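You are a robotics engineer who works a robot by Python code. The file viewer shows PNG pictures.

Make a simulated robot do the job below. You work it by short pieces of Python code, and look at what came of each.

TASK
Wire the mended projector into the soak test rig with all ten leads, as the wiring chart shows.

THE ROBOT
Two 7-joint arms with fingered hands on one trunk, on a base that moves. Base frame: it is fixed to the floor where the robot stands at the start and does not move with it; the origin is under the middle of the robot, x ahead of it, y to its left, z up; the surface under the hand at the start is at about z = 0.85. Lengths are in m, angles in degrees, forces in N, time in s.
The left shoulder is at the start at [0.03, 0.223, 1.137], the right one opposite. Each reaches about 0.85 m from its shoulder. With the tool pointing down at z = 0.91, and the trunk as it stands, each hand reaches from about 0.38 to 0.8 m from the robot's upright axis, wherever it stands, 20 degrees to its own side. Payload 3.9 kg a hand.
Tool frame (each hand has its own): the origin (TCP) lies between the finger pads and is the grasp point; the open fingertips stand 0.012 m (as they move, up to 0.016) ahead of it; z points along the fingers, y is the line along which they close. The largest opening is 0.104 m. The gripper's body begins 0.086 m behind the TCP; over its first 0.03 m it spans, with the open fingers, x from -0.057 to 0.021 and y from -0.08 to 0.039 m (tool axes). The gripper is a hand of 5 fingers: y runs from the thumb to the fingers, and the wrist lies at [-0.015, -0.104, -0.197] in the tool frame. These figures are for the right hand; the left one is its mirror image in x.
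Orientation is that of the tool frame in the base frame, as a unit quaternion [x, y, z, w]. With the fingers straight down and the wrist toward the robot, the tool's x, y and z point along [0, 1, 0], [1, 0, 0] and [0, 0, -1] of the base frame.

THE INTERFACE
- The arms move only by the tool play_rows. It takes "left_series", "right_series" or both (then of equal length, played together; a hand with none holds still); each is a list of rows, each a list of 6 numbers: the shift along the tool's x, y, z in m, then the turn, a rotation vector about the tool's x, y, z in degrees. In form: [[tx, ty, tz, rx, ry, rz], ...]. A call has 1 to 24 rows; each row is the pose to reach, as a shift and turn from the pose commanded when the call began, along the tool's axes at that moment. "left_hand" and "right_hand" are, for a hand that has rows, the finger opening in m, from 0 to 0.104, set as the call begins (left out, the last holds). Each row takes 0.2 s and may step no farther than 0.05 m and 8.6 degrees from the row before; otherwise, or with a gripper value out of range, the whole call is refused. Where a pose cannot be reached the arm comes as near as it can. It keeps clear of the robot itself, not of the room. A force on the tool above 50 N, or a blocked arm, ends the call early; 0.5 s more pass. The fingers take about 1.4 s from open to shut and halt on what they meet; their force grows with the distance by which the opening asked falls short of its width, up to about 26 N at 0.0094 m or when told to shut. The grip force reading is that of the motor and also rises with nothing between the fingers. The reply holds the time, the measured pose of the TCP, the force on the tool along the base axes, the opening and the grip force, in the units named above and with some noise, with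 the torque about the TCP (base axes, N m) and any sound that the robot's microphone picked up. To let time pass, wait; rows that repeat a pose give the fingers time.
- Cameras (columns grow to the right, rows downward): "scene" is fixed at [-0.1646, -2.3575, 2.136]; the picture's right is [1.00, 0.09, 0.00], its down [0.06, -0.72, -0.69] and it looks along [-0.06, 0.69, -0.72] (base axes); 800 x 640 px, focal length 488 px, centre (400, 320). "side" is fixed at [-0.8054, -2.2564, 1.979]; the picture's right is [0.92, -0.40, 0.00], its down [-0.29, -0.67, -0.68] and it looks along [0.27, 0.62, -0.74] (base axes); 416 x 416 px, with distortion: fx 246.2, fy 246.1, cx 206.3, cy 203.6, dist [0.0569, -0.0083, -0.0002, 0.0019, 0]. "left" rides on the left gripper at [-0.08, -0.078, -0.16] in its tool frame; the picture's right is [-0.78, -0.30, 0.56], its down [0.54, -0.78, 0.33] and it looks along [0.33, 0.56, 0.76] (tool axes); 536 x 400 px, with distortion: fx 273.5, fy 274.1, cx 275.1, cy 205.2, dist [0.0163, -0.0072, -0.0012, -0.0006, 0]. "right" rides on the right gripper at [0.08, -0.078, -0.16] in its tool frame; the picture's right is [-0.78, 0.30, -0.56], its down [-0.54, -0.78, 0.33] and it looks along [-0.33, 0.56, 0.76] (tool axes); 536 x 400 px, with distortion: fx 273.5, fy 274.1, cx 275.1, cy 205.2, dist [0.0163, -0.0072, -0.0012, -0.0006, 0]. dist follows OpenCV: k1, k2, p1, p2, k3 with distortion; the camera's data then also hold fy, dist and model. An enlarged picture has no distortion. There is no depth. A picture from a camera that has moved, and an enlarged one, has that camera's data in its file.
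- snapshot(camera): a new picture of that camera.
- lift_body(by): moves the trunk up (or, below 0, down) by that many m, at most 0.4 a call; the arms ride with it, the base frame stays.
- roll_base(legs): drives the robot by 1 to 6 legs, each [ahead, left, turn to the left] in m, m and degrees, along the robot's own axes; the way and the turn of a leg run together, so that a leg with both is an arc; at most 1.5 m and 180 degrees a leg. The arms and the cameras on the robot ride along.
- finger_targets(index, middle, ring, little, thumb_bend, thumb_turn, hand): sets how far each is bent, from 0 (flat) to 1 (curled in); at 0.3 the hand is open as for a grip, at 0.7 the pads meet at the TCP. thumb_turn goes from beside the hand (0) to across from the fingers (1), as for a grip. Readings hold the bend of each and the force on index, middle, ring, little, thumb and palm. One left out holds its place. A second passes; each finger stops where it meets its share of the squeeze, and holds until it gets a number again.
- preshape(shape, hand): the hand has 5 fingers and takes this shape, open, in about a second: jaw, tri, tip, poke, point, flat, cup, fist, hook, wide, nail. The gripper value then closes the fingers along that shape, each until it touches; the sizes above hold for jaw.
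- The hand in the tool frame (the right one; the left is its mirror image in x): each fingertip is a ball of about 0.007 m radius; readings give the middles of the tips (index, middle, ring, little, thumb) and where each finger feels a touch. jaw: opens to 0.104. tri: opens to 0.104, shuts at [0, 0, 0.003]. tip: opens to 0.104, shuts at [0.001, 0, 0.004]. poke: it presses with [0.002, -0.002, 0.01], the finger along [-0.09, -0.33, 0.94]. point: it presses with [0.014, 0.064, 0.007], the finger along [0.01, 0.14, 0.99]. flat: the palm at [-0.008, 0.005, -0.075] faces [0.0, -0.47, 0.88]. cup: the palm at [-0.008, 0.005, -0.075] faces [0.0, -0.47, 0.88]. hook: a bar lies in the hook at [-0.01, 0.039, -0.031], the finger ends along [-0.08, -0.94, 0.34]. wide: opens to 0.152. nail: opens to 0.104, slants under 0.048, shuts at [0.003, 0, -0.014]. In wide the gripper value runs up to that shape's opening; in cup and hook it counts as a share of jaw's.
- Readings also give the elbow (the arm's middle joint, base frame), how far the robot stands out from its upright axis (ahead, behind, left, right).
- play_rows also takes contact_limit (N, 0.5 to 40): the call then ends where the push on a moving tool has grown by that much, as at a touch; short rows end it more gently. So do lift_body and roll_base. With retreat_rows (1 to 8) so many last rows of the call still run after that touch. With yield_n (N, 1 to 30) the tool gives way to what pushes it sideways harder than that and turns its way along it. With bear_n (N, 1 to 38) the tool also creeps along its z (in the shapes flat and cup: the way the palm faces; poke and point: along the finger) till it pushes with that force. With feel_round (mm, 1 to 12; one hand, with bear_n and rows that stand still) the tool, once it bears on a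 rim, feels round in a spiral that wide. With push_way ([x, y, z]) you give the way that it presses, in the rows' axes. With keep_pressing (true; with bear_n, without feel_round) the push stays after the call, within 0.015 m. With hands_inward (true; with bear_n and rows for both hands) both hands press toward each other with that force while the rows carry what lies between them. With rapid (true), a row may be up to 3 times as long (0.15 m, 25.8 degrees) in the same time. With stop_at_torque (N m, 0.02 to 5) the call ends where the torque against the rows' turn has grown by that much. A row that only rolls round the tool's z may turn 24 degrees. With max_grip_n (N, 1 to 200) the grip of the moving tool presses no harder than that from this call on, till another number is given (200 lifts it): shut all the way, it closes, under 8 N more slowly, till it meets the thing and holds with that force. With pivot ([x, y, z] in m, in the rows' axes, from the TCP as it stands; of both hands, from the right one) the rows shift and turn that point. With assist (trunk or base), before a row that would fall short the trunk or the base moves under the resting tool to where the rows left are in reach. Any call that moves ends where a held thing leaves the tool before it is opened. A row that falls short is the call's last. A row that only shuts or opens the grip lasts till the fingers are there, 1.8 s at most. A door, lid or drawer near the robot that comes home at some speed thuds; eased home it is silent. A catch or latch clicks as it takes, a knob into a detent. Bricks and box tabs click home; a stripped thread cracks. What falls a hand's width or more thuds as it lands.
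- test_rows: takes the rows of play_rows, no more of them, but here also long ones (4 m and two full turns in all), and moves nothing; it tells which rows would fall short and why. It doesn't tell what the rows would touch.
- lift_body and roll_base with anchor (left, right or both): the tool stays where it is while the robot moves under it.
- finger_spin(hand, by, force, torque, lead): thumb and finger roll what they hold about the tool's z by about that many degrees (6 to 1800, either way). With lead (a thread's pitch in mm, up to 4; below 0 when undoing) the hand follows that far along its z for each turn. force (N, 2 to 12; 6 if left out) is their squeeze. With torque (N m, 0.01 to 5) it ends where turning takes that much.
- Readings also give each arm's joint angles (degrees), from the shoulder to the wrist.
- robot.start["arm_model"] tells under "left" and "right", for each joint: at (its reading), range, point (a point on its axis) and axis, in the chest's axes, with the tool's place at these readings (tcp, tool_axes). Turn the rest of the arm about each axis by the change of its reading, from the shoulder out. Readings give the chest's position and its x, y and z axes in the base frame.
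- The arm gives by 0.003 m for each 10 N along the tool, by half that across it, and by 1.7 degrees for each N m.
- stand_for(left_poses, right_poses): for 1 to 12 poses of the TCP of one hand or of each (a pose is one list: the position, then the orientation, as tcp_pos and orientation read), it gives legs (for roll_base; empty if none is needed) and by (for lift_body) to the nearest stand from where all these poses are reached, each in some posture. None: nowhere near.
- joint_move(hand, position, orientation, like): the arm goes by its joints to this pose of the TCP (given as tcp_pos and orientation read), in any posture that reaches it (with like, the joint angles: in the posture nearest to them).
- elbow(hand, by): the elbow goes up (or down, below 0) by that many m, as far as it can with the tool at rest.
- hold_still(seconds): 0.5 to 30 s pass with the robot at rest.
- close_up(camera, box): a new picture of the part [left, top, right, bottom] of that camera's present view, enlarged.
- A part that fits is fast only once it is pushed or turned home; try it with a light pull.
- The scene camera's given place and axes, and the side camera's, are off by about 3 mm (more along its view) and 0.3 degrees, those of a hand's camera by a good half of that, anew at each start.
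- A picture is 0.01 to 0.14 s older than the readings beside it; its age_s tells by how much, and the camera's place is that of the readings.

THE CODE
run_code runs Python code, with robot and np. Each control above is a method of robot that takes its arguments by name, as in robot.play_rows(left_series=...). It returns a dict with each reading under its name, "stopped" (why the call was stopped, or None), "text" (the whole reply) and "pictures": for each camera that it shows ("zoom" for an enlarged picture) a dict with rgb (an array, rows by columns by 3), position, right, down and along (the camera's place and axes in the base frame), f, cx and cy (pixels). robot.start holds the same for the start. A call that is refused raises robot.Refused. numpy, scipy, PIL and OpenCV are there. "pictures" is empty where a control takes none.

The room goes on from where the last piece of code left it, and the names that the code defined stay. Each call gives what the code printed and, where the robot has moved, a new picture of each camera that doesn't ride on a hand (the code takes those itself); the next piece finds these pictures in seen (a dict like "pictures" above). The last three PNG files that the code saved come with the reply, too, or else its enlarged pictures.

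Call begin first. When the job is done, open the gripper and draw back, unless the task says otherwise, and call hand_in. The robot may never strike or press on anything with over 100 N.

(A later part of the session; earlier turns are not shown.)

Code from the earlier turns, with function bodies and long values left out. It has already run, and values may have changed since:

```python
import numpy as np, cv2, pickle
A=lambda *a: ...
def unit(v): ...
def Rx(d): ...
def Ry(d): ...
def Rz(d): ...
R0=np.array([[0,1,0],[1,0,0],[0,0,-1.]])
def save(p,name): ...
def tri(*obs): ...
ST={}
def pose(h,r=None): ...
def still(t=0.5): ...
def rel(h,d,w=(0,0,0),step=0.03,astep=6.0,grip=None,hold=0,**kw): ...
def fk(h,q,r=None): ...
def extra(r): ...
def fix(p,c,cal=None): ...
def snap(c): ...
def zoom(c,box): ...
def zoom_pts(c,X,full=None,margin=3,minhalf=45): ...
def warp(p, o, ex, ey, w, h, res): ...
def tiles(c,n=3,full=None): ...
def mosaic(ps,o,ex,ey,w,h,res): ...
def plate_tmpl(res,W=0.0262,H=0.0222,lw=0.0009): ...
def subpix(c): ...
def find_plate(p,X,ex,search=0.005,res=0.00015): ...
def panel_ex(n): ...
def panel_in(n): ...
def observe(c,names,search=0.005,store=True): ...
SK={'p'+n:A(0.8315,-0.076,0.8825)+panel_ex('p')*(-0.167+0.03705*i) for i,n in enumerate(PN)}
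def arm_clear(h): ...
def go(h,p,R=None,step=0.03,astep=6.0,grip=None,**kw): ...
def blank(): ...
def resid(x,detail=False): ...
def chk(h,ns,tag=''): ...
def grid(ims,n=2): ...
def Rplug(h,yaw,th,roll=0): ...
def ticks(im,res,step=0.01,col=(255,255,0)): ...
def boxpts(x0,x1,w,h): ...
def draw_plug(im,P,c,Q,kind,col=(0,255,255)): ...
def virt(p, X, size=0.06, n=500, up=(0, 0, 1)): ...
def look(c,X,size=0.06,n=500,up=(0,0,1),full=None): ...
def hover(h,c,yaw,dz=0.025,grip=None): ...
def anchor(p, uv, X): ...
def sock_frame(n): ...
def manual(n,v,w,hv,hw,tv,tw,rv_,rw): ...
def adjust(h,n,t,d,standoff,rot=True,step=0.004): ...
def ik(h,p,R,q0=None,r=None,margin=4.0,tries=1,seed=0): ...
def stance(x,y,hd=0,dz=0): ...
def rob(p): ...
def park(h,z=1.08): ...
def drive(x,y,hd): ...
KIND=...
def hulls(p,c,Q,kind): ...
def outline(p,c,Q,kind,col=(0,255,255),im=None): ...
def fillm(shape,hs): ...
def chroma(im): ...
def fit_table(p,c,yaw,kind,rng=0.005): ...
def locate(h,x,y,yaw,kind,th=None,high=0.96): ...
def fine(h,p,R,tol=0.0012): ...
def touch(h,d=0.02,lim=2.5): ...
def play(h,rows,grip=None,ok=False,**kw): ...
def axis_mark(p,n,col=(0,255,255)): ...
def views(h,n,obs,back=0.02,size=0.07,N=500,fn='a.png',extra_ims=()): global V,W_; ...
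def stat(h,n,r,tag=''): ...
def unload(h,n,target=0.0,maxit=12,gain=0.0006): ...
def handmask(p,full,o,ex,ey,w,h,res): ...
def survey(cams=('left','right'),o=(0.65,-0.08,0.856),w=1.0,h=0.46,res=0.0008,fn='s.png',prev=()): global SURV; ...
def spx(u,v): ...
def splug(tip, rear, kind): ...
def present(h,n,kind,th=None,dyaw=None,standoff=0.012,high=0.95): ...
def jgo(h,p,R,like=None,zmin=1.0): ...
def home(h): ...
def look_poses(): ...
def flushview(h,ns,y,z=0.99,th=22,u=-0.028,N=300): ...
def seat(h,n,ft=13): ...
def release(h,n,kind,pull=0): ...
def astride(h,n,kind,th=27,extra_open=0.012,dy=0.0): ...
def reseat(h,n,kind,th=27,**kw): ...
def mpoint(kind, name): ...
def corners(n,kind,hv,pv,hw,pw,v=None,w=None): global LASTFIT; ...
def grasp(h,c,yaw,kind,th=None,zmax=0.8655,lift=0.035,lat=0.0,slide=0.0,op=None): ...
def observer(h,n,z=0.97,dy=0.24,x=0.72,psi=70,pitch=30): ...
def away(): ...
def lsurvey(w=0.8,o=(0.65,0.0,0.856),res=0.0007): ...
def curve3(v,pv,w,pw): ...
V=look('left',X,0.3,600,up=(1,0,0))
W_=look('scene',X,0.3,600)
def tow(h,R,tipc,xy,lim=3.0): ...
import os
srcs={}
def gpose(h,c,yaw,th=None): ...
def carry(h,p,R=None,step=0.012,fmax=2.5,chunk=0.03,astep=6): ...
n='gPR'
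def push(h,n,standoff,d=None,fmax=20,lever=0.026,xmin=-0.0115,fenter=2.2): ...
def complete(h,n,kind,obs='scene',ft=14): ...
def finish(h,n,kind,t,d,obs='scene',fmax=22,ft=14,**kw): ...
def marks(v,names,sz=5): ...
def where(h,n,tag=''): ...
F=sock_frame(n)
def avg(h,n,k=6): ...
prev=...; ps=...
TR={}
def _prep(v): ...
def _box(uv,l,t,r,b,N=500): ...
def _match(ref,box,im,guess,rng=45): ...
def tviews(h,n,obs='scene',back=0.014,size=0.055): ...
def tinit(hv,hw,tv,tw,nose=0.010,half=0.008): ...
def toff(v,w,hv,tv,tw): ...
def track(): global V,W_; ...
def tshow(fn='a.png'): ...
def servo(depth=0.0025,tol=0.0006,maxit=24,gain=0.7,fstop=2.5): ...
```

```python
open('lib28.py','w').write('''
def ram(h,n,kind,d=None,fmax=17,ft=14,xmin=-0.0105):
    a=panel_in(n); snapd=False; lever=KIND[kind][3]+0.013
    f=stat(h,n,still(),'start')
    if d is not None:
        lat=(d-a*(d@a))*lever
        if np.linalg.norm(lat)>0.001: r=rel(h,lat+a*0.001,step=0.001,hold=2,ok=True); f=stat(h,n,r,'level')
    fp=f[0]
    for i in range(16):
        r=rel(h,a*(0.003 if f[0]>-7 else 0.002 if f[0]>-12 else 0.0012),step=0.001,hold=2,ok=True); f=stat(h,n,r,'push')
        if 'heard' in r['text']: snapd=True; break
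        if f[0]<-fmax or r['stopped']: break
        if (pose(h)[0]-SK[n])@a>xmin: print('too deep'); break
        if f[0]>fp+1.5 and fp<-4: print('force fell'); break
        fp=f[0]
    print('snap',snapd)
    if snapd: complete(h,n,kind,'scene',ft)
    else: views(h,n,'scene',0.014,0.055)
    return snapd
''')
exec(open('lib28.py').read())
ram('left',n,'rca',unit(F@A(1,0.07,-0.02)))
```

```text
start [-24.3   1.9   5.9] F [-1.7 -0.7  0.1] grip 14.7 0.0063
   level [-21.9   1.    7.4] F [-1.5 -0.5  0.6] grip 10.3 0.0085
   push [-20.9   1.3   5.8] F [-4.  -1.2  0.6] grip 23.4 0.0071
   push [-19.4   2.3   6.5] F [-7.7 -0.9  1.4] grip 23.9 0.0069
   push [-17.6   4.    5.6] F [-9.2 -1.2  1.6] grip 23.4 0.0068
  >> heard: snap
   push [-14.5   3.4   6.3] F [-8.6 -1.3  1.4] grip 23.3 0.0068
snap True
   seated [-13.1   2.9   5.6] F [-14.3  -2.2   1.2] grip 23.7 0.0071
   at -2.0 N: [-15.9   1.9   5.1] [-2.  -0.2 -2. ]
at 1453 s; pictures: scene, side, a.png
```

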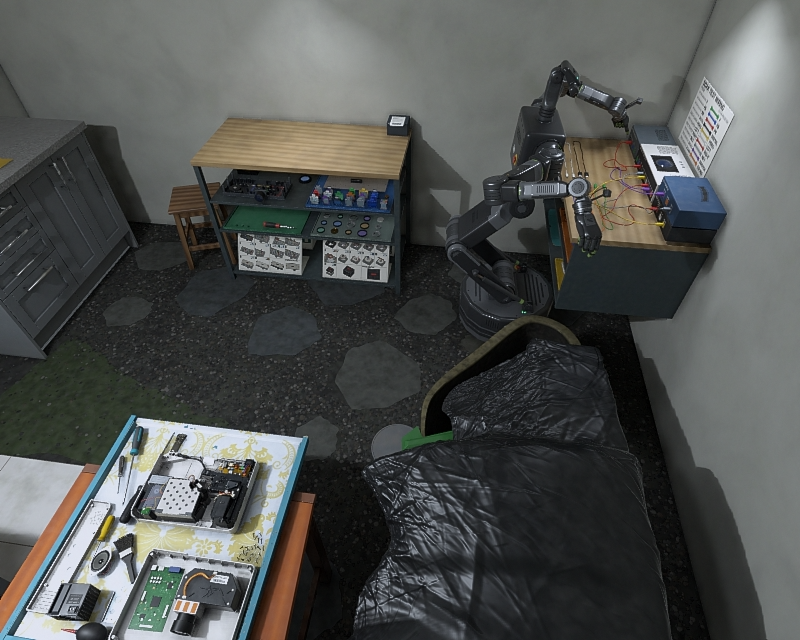

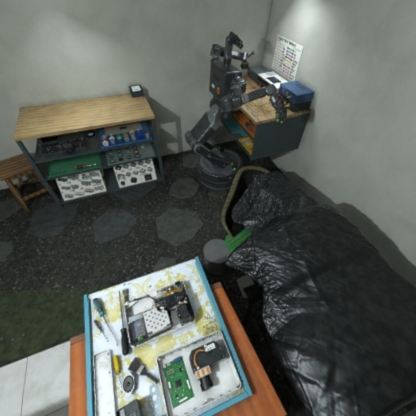

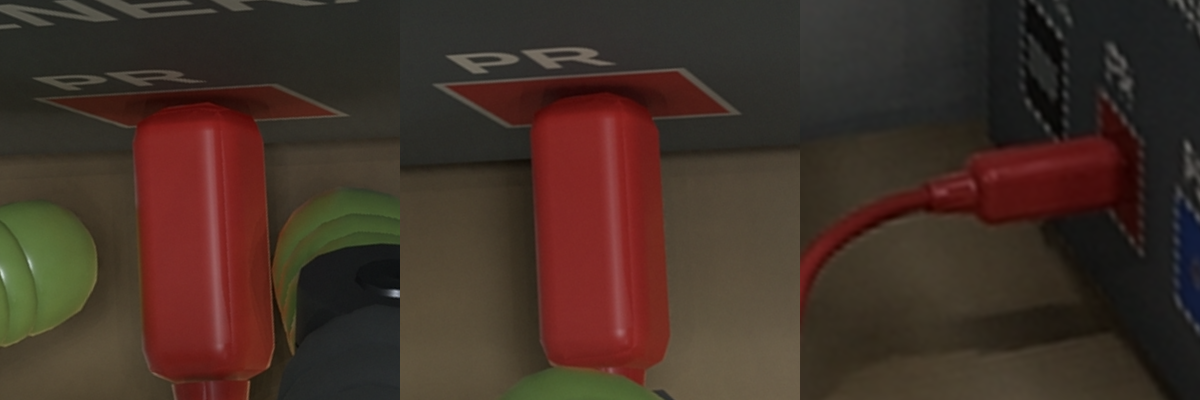

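```python
go('left',[0.72,0.22,1.0],Rplug('left',-10,28))
go('left',[0.66,0.17,1.08],Ry(10)@Rx(-12)@R0); print(ST['left_joint angles'])
go('left',[0.63,0.17,1.13],Ry(14)@Rx(-14)@R0); still(); T1=tiles('left',3)
go('left',[0.62,-0.07,1.12],Ry(14)@Rx(-8)@R0); still(); T2=tiles('left',3)
go('left',[0.62,-0.25,1.12],Ry(14)@Rx(-8)@R0); still()
_=survey(cams=('left',),o=(0.65,-0.1,0.856),w=1.0,h=0.46,res=0.0006,prev=[T1,T2])
```

```text
[127.7, 84.7, -100.3, 102.2, -81.2, 83.0, -156.1]
  !! off by 0.0035 m 0.2 deg
at 1467 s; pictures: scene, side, s.png
```

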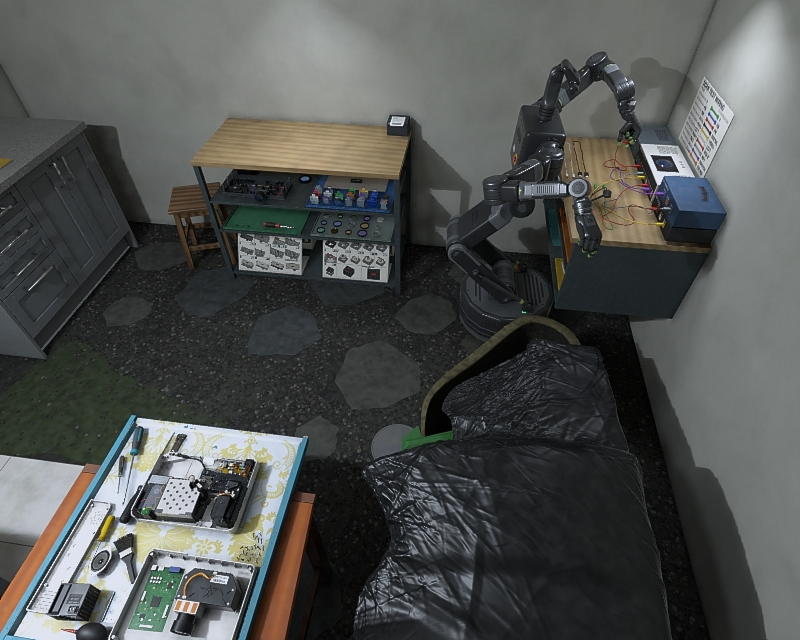

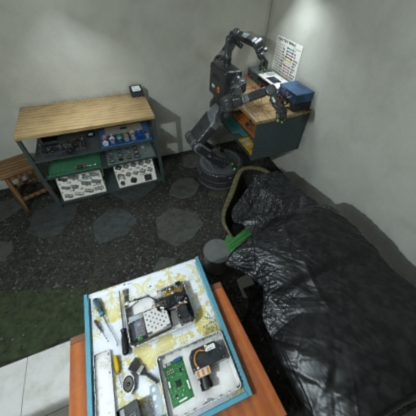

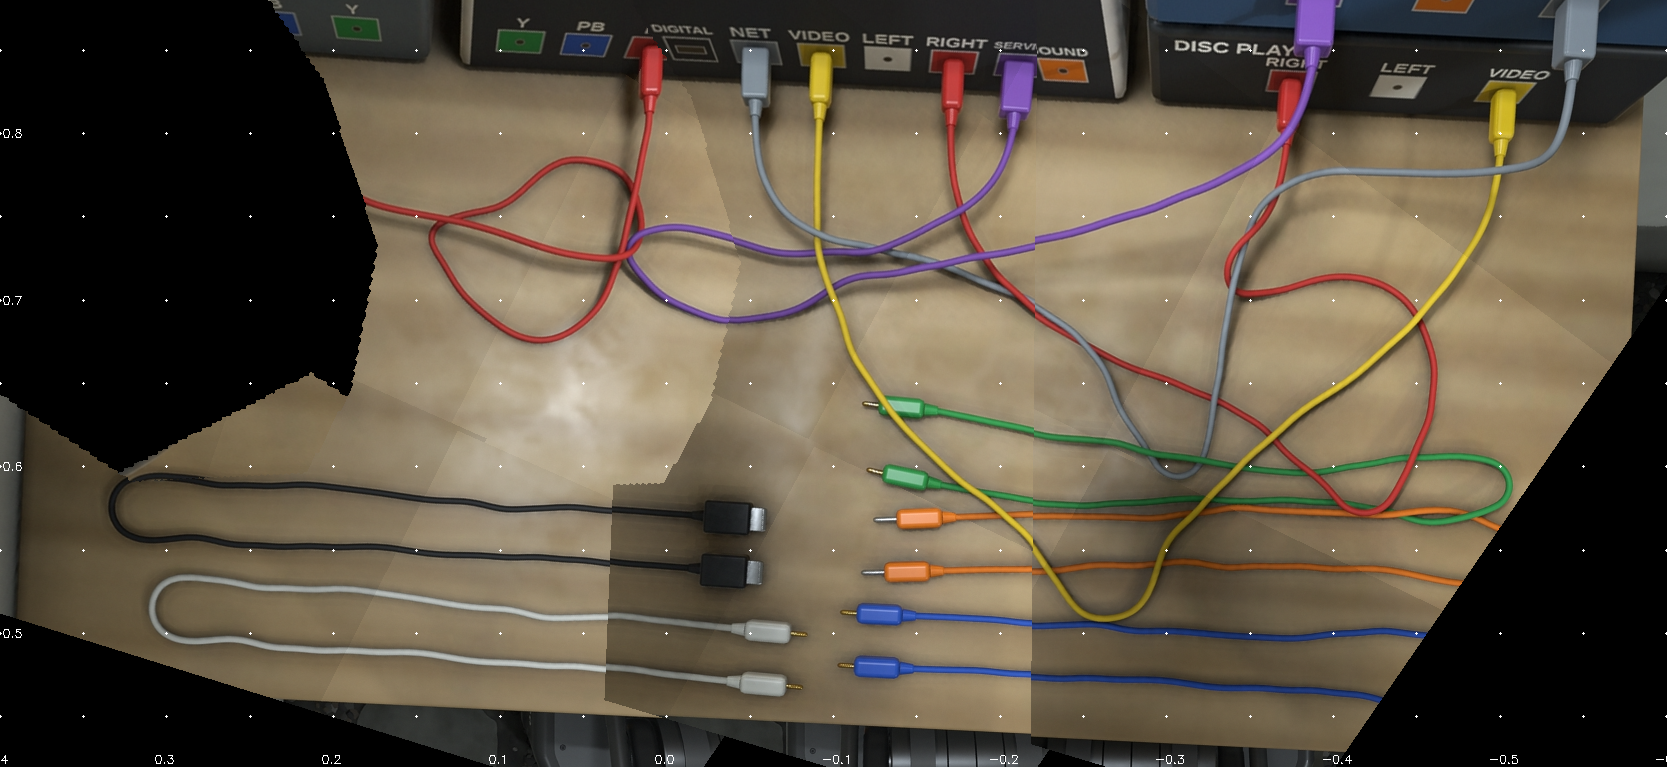

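```python
go('left',[0.60,-0.33,1.03],Ry(14)@Rx(-8)@R0); still()
v=look('left',A(0.59,-0.40,0.855),0.24,900,up=A(1,0,0)); w=look('scene',A(0.6,-0.38,0.855),0.28,900); save(grid([v,w]),'a.png'); print(ST['left_joint angles'])
```

```text
!! off by 0.0046 m 0.1 deg
[122.4, 10.5, -98.9, 112.8, -89.2, 74.1, -73.1]
at 1469 s; pictures: scene, side, a.png
```

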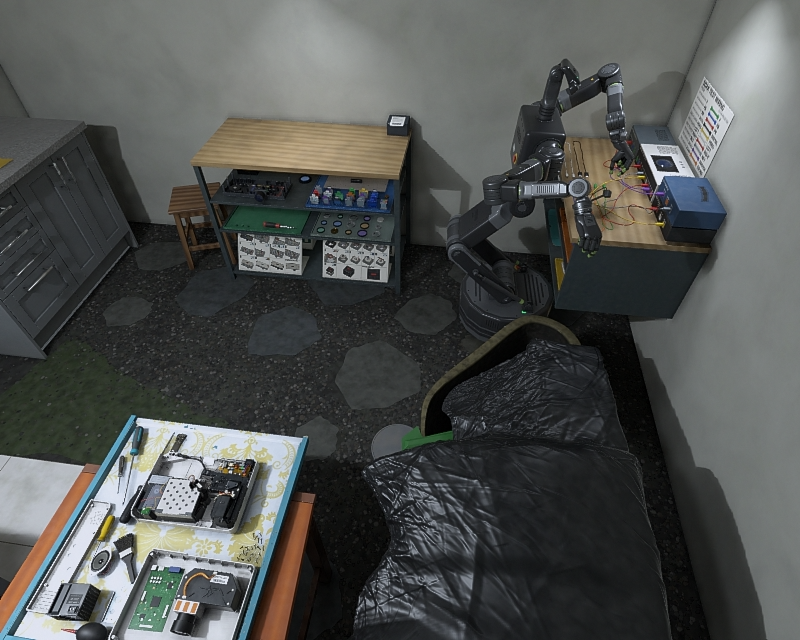

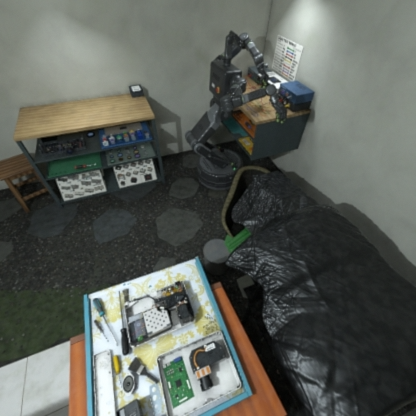

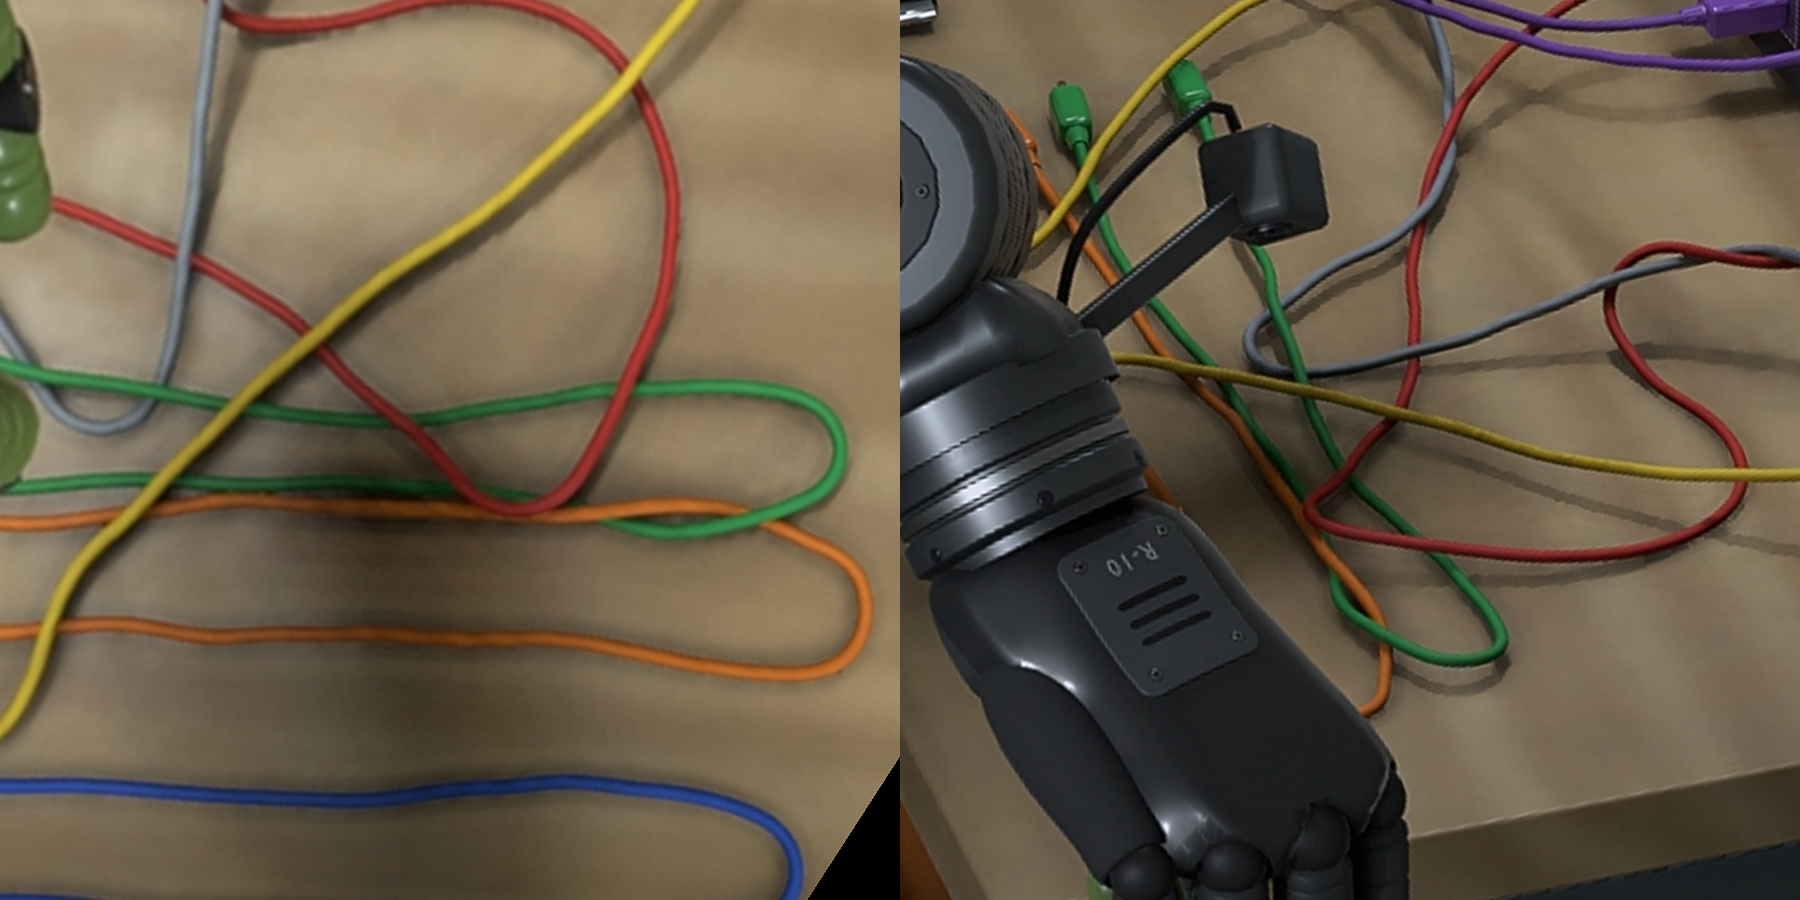

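```python
x,y,yaw=splug((867,470),(940,486),'rca'); print(x,y,yaw)
g,R=gpose('left',A(x,y,0.856),yaw); print(ik('left',g,R,[94,1,-114,70,-57,109,77]))
go('left',[0.64,-0.16,1.02],Rplug('left',-45,18)); print(ST['left_joint angles'])
go('left',[0.64,-0.15,0.95],Rplug('left',0,28)); print(ST['left_joint angles'])
go('left',[0.62,-0.15,0.94],Rplug('left',45,30)); print(ST['left_joint angles'])
c,yaw,sc,im=locate('left',x,y,yaw,'rca',high=0.93); print(ST['left_joint angles'],arm_clear('left'))
save(grid([im,look('left',c,0.14,400,up=Rz(yaw)@A(1,0,0))]),'a.png')
```

```text
0.592785904078593 -0.14327681264141948 77.63750758428577
(np.float64(8.141939542172267e-05), array([  94.65,    4.83, -115.87,   85.61,  -62.29,  105.63,   75.94]))
[130.6, 25.5, -113.1, 132.6, -102.1, 87.5, -25.0]
[118.4, 8.2, -118.5, 121.5, -92.2, 100.7, 25.8]
[113.0, 2.5, -118.0, 99.7, -65.8, 106.7, 52.4]
located [ 0.59 -0.14  0.86] yaw 78.6 score 0.80
[105.3, 1.9, -121.0, 85.5, -53.0, 103.6, 71.9] {'stack': 0.141, 'proj': 0.177, 'table': 0.174, 'lwall': 0.444, 'fwall': 0.341}
at 1482 s; pictures: scene, side, a.png
```

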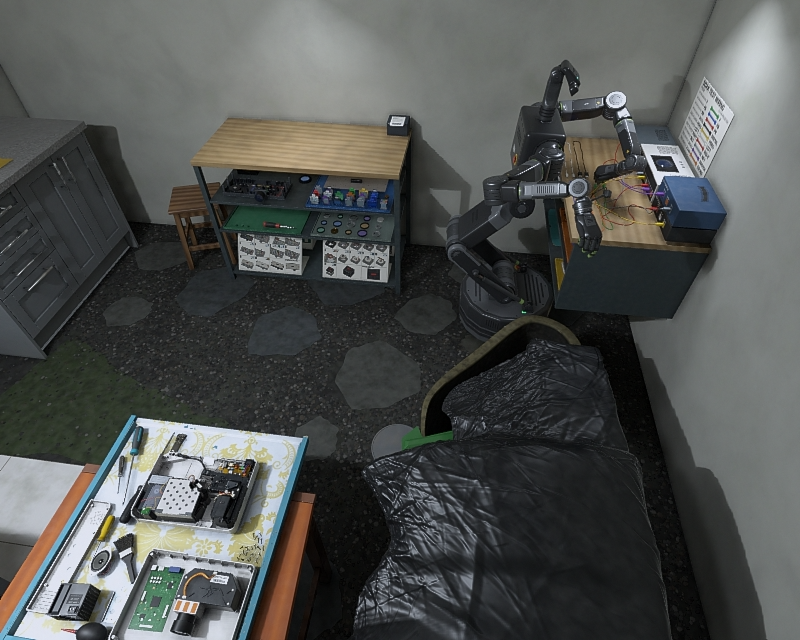

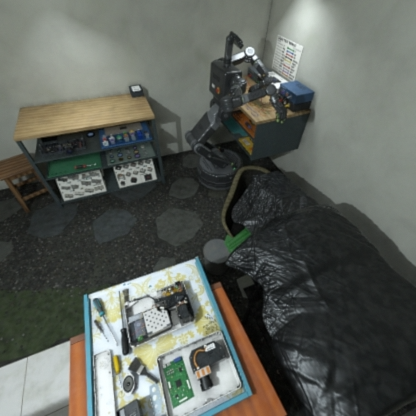

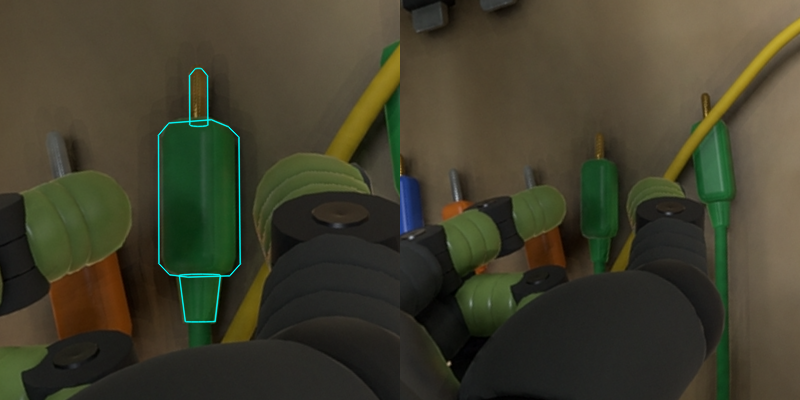

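```python
np.set_printoptions(precision=4,suppress=True)
ims=grasp('left',c,yaw,'rca',slide=-0.015,op=0.0175,lift=0.02)
p,R=pose('left'); save(look('left',p+A(0.02,-0.01,-0.02),0.14,500,up=Rz(yaw)@A(1,0,0))['rgb'],'a.png')
```

```text
touch z 0.8609 err mm [ 1.1 -1.7] dyaw -0.2 score 0.68 ff [2.6, 0.0, 0.1, 0.1, 2.9, 0.1]
held gap 0.0112 ff [9.1, 0.0, 0.0, 0.0, 9.1, 0.1] None
at 1495 s; pictures: scene, side, b.png, a.png
```

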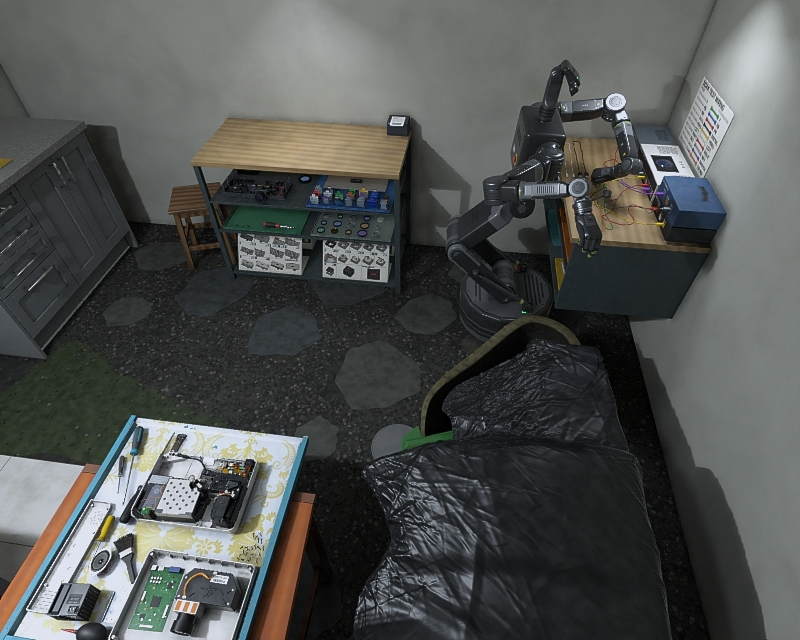

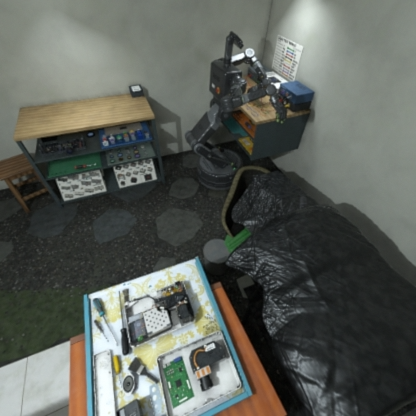

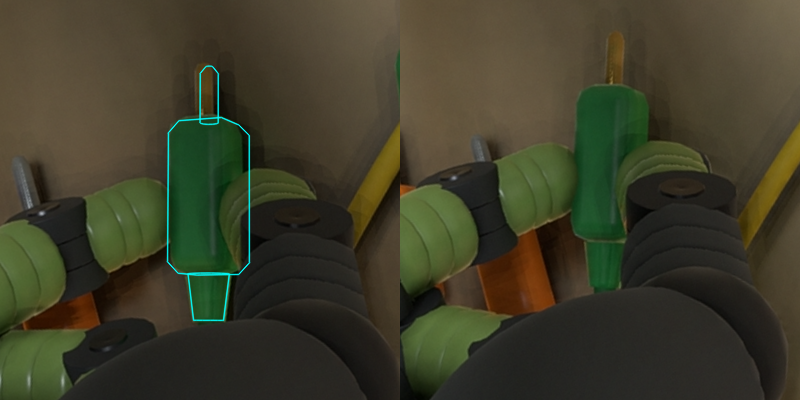

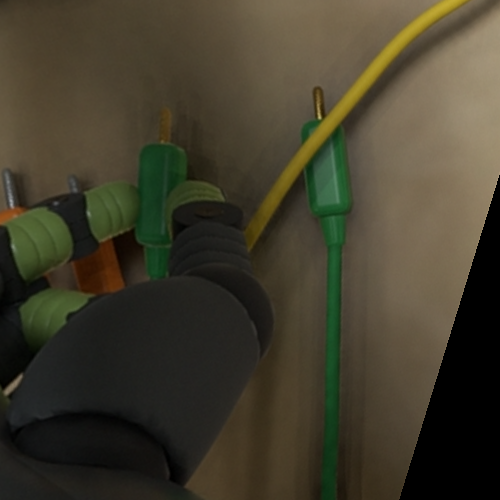

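```python
ok=carry('left',[0.605,-0.125,0.925],Rplug('left',78,32))
if ok: ok=carry('left',[0.63,-0.03,0.93],Rplug('left',65,32))
if ok: ok=carry('left',[0.68,0.07,0.93],Rplug('left',30,32))
still(); print(ST['left_joint angles'])
w=look('scene',A(0.65,-0.15,0.87),0.5,1000); save(w['rgb'],'a.png')
```

```text
at [ 0.605 -0.124  0.925] f [-0.7, 0.1, -0.4] ff 9.2
  !! off by 0.0035 m 0.1 deg
  !! off by 0.0032 m 0.3 deg
at [ 0.631 -0.03   0.93 ] f [0.1, 0.8, 0.7] ff 8.9
at [0.68  0.072 0.931] f [0.9, -0.7, -0.1] ff 8.9
[121.3, 35.9, -134.8, 117.5, -99.3, 100.2, 25.4]
at 1510 s; pictures: scene, side, a.png
```

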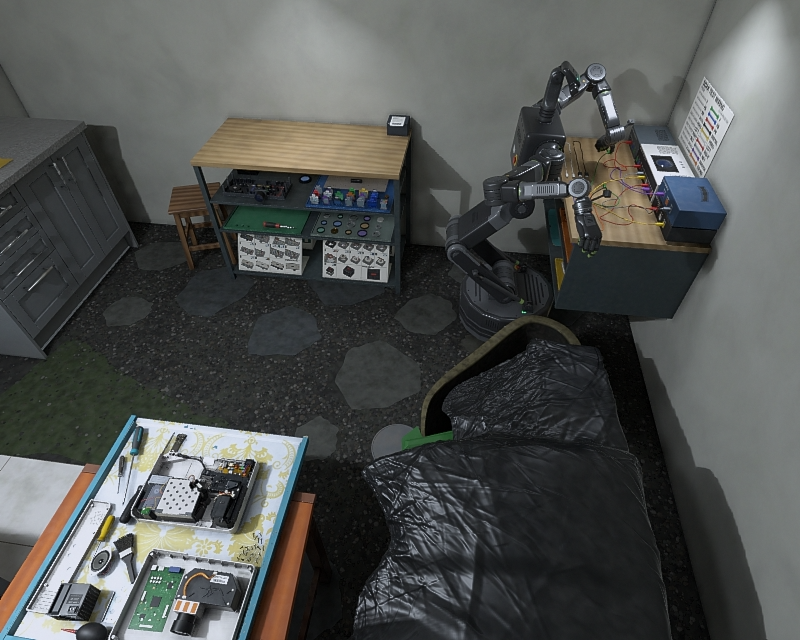

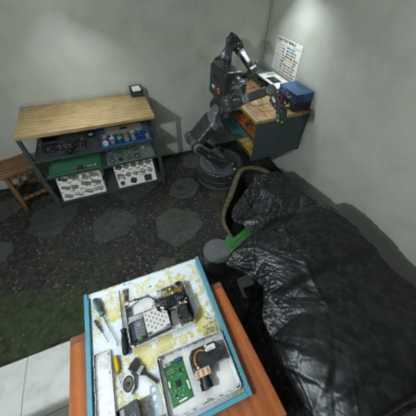

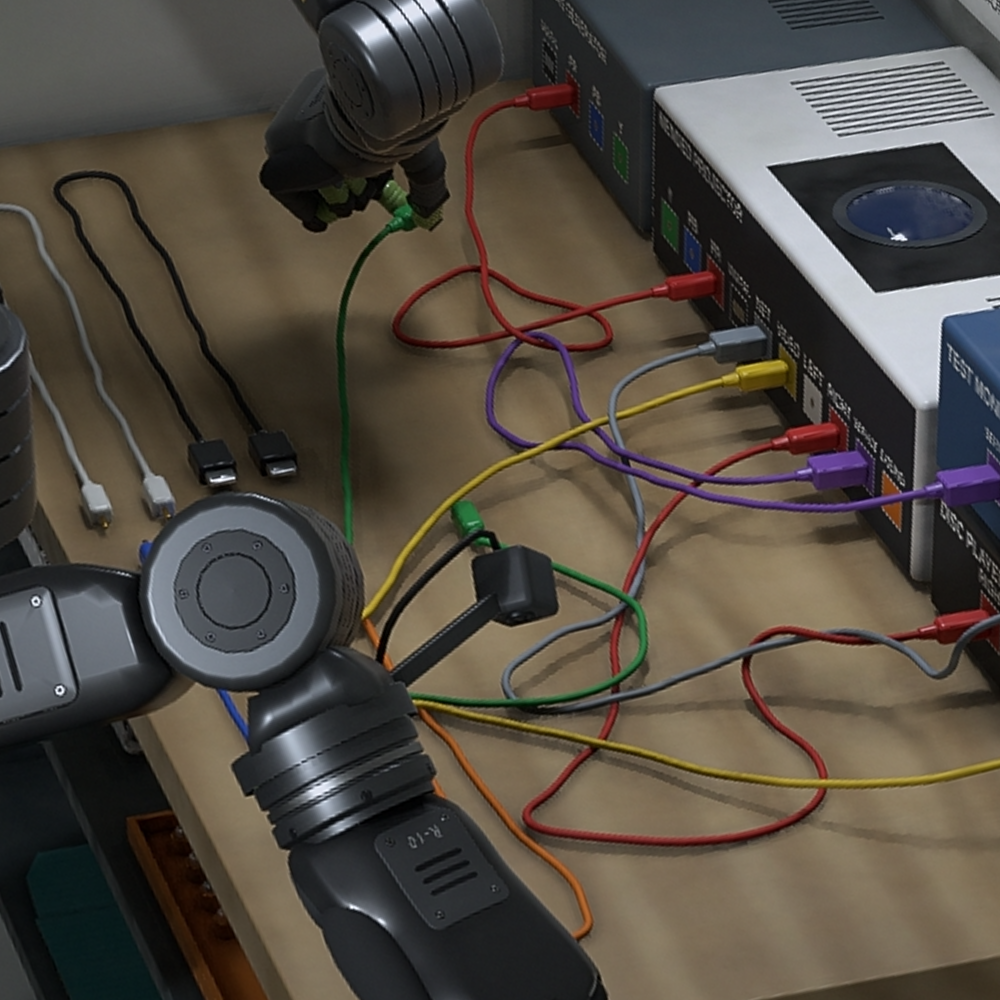

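```python
n='pY'; a=panel_in(n); F=sock_frame(n)
ok=carry('left',[0.74,0.095,0.925],Rplug('left',0,32))
present('left',n,'rca',high=0.92); views('left',n,'scene',0.025,0.08)
```

```text
at [0.74  0.095 0.925] f [-0.1, -0.3, 0.3] ff 9.0
  !! off by 0.0032 m 0.4 deg
presented [107.6, 46.4, -125.6, 105.5, -130.7, 85.1, -10.7] 9.4 0.0126
at 1523 s; pictures: scene, side, a.png
```

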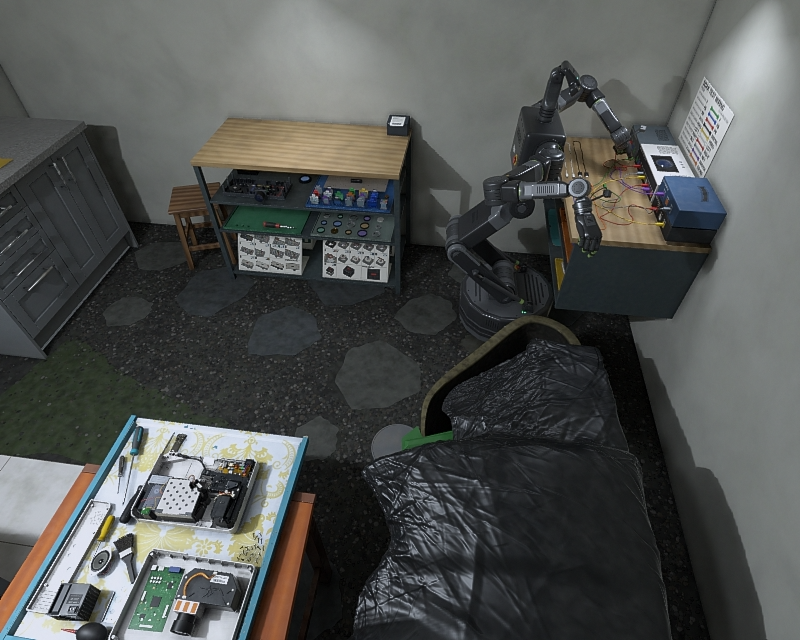

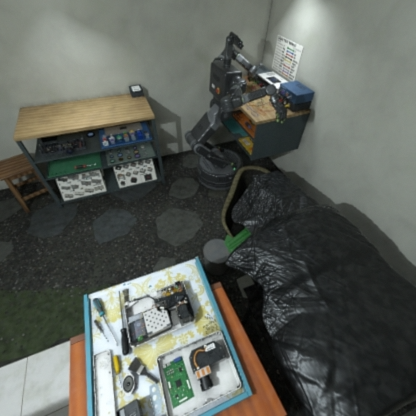

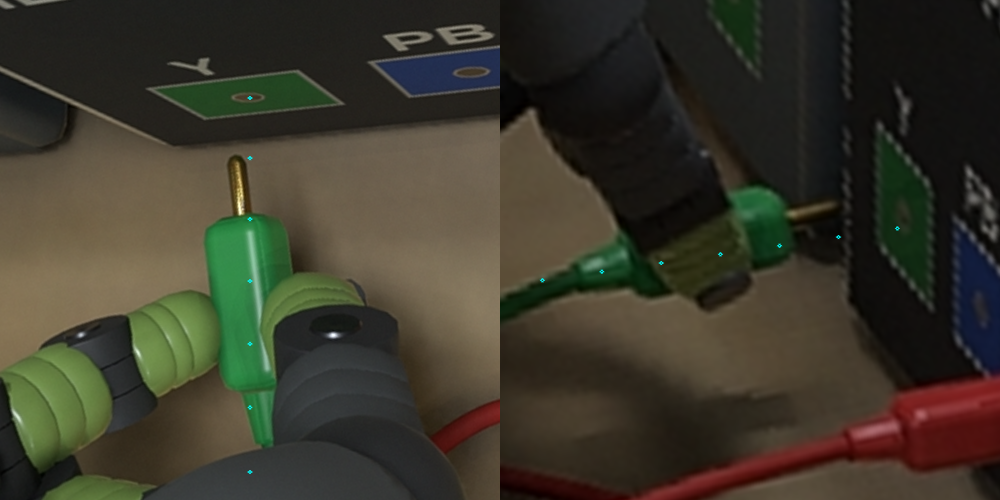

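```python
t,d=manual(n,V,W_,(246,97),(403,217),(236,156),(340,205),(266,445),(78,276))
adjust('left',n,t,unit(a+(d-a)*0.6),0.005); tviews('left',n)
```

```text
tip offset mm [-10.59   0.14   3.68] err [0.07, 0.07] yaw 4.2 pitch up 5.2
at 1529 s; pictures: scene, side, a.png
```

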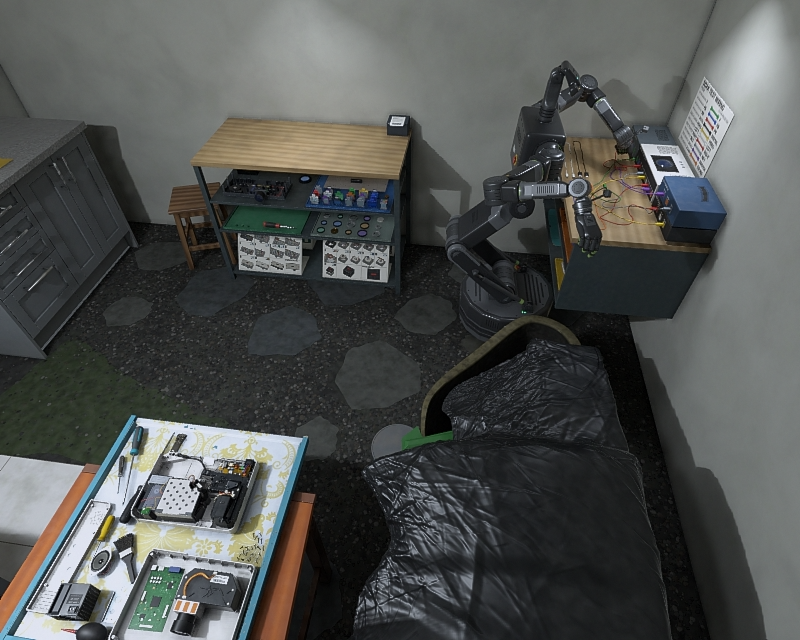

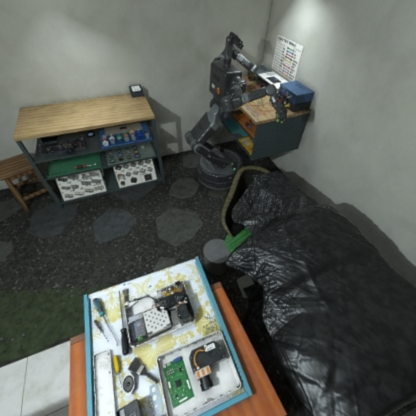

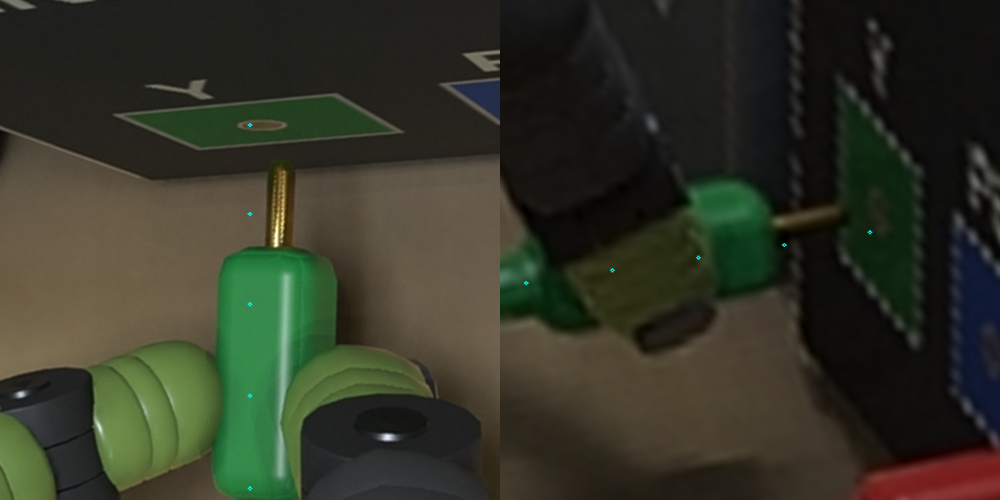

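```python
def auto(h,n,kind,hv,hw,tv,tw,rv_,rw,fmax=17,**kw):
    t,d=manual(n,V,W_,hv,hw,tv,tw,rv_,rw); tinit(hv,hw,tv,tw,nose=KIND[kind][3],half=KIND[kind][1]/2+0.002)
    res=servo(**kw)
    if res=='in':
        os.replace('a.png','b.png'); return ram(h,n,kind,d,fmax=fmax)
auto('left',n,'rca',(261,125),(379,212),(282,161),(350,209),(272,495),(5,283))
```

```text
tip offset mm [-4.74 -3.65  2.7 ] err [0.06, 0.06] yaw -4.7 pitch up 6.4
  mv [ 1.5  2.6 -1.9] off [-3.38  0.76  0.48] F [-0.2  0.2  0.3] (0.96, 0.85, 0.88) 0.55
  mv [ 0.8 -0.5 -0.3] off [-2.19 -0.29 -0.56] F [-0.1  0.1 -0.4] (0.95, 0.93, 0.83) 0.43
  mv [0.2 0.2 0.4] off [-2.02  0.29 -0.66] F [ 0.1 -0.2 -0.2] (0.95, 0.49, 0.82) 0.24
lost
at 1537 s; pictures: scene, side, a.png
```

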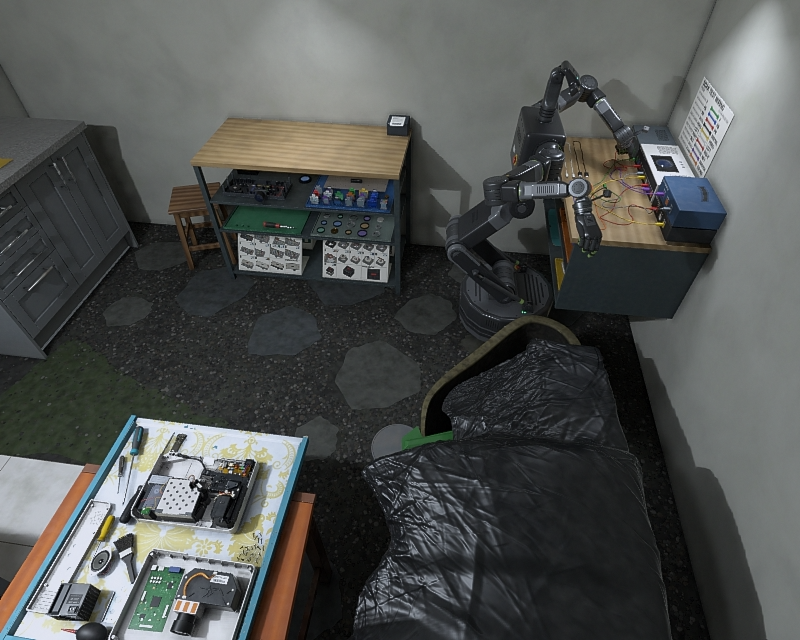

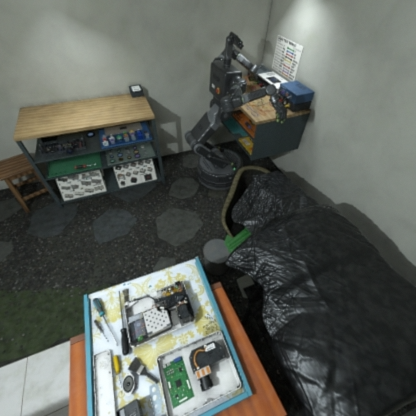

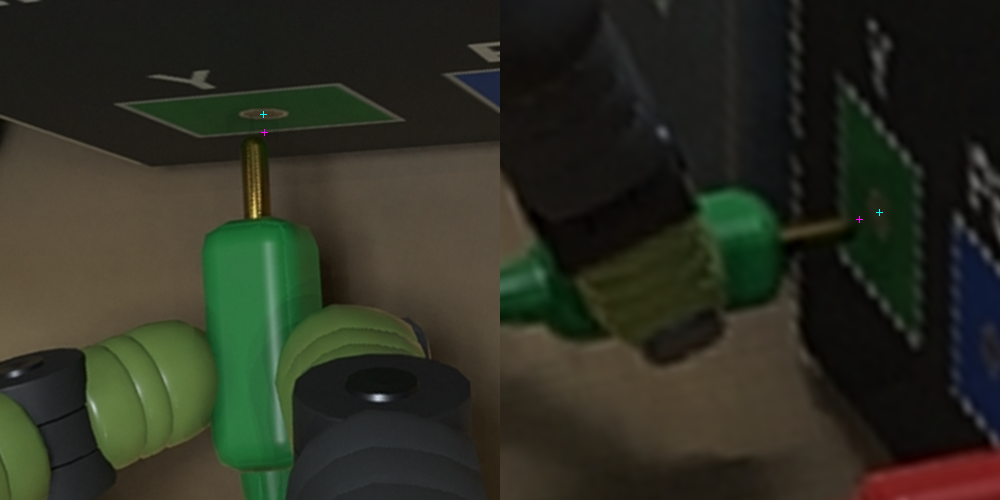

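```python
def tinit(hv,hw,tv,tw,nose=0.010,half=0.008):
    s=500/TR['size']; TR.update(hv=A(hv),hw=A(hw),tv=A(tv),tw=A(tw),V=_prep(V),W=_prep(W_),g=[A(0,0)]*3)
    TR['bh']=_box(hv,-0.019*s,-0.007*s,0.019*s,0.0016*s)
    TR['bv']=_box(tv,-half*s,0.0035*s,half*s,(nose+0.003)*s)
    TR['bw']=_box(tw,-(nose+0.007)*s,-0.008*s,-0.0045*s,0.010*s)
    return toff(V,W_,A(hv),A(tv),A(tw))
auto('left',n,'rca',(263,114),(379,212),(254,136),(358,222),(266,495),(5,292))
```

```text
tip offset mm [-1.94  1.78 -1.71] err [0.11, 0.11] yaw 1.0 pitch up 2.5
  mv [ 0.1 -1.2  1.2] off [-1.84  1.32 -0.47] F [ 0.1 -0.2  0. ] (0.98, 0.97, 0.9) 0.0
  mv [ 0.  -0.9  0.3] off [-2.99 -0.39 -0.74] F [ 0.1 -0.  -0.3] (0.99, 0.96, 0.88) 0.16
  mv [0.6 0.3 0.5] off [-2.85 -0.03  0.11] F [-0.2 -0.1  0.2] (0.98, 0.96, 0.86) 0.12
  mv [ 1.4  0.  -0.1] off [-2.13 -0.62 -0.09] F [-0.2  0.2 -0.3] (0.93, 0.89, 0.79) 0.37
  mv [0.2 0.4 0.1] off [-1.12 -1.22 -0.13] F [ 0.1 -0.2 -0.2] (0.88, 0.81, 0.68) 0.07
  mv [-0.3  0.9  0.1] off [-0.38  1.34 -0.45] F [-0.4 -0.   0.1] (0.87, 0.86, 0.73) 0.07
  mv [-0.7 -0.9  0.3] off [-0.96 -0.3   0.85] F [ 0.4 -0.   0.2] (0.9, 0.89, 0.7) 0.08
  mv [ 0.   0.2 -0.6] off [-2.45 -0.77 -0.48] F [-0.1  0.1 -0.5] (0.96, 0.8, 0.86) 0.19
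  mv [0.3 0.5 0.3] off [-1.53  1.17 -0.62] F [ 0.4 -0.1 -0. ] (0.94, 0.92, 0.85) 0.33
  mv [-0.1 -0.8  0.4] off [-2.16 -1.37  0.26] F [-0.2 -0.4  0. ] (0.95, 0.71, 0.6) 0.44
  mv [ 0.2  1.  -0.2] off [-0.8   1.5   0.29] F [-0.1 -0.2  0.3] (0.91, 0.85, 0.74) 0.27
  mv [-0.5 -1.  -0.2] off [-1.17 -0.18 -0.48] F [0.1 0.1 0. ] (0.95, 0.88, 0.7) 0.22
  mv [1.2 0.1 0.2] off [ 0.05 -0.12  0.35] F [-0.3 -0.1  0.1] (0.85, 0.81, 0.73) 0.18
  mv [ 1.2  0.1 -0.2] off [ 0.37 -0.11  1.19] F [-1.1  0.1 -0.1] (0.8, 0.77, 0.69) 0.22
  mv [ 0.   0.1 -0.8] off [0.73 0.38 0.28] F [-1.3 -0.3  0. ] (0.75, 0.75, 0.67) 0.41
  mv [ 1.2 -0.2 -0.1] off [1.38 0.16 0.28] F [-2.1 -0.1  0.3] (0.69, 0.78, 0.65) 0.36
  mv [1. 0. 0.] off [ 2.69 -0.23  0.18] F [-1.8  0.   0.3] (0.6, 0.8, 0.63) 0.09
in
   start [-26.2  -0.6   5.1] F [-1.5 -0.2  0.3] grip 10.1 0.012
   level [-24.8  -0.    6. ] F [-3.4  0.5  0.4] grip 22.2 0.0109
   push [-23.9   0.7   7.4] F [-4.6  0.2  0.3] grip 24.0 0.0102
   push [-22.3   1.3   6.5] F [-8.  -0.2  1.5] grip 23.8 0.01
   push [-22.    2.1   6.3] F [-10.6   0.3   1. ] grip 23.8 0.0101
  >> heard: snap
   push [-16.9   0.7   7.9] F [-9.9 -0.   0.9] grip 23.9 0.0101
snap True
   seated [-16.9  -0.    7.3] F [-15.7  -1.7   1.6] grip 23.1 0.0101
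   at -2.0 N: [-18.6   1.    7.1] [-2.1 -0.7 -0.8]
at 1592 s; pictures: scene, side, b.png, a.png
```

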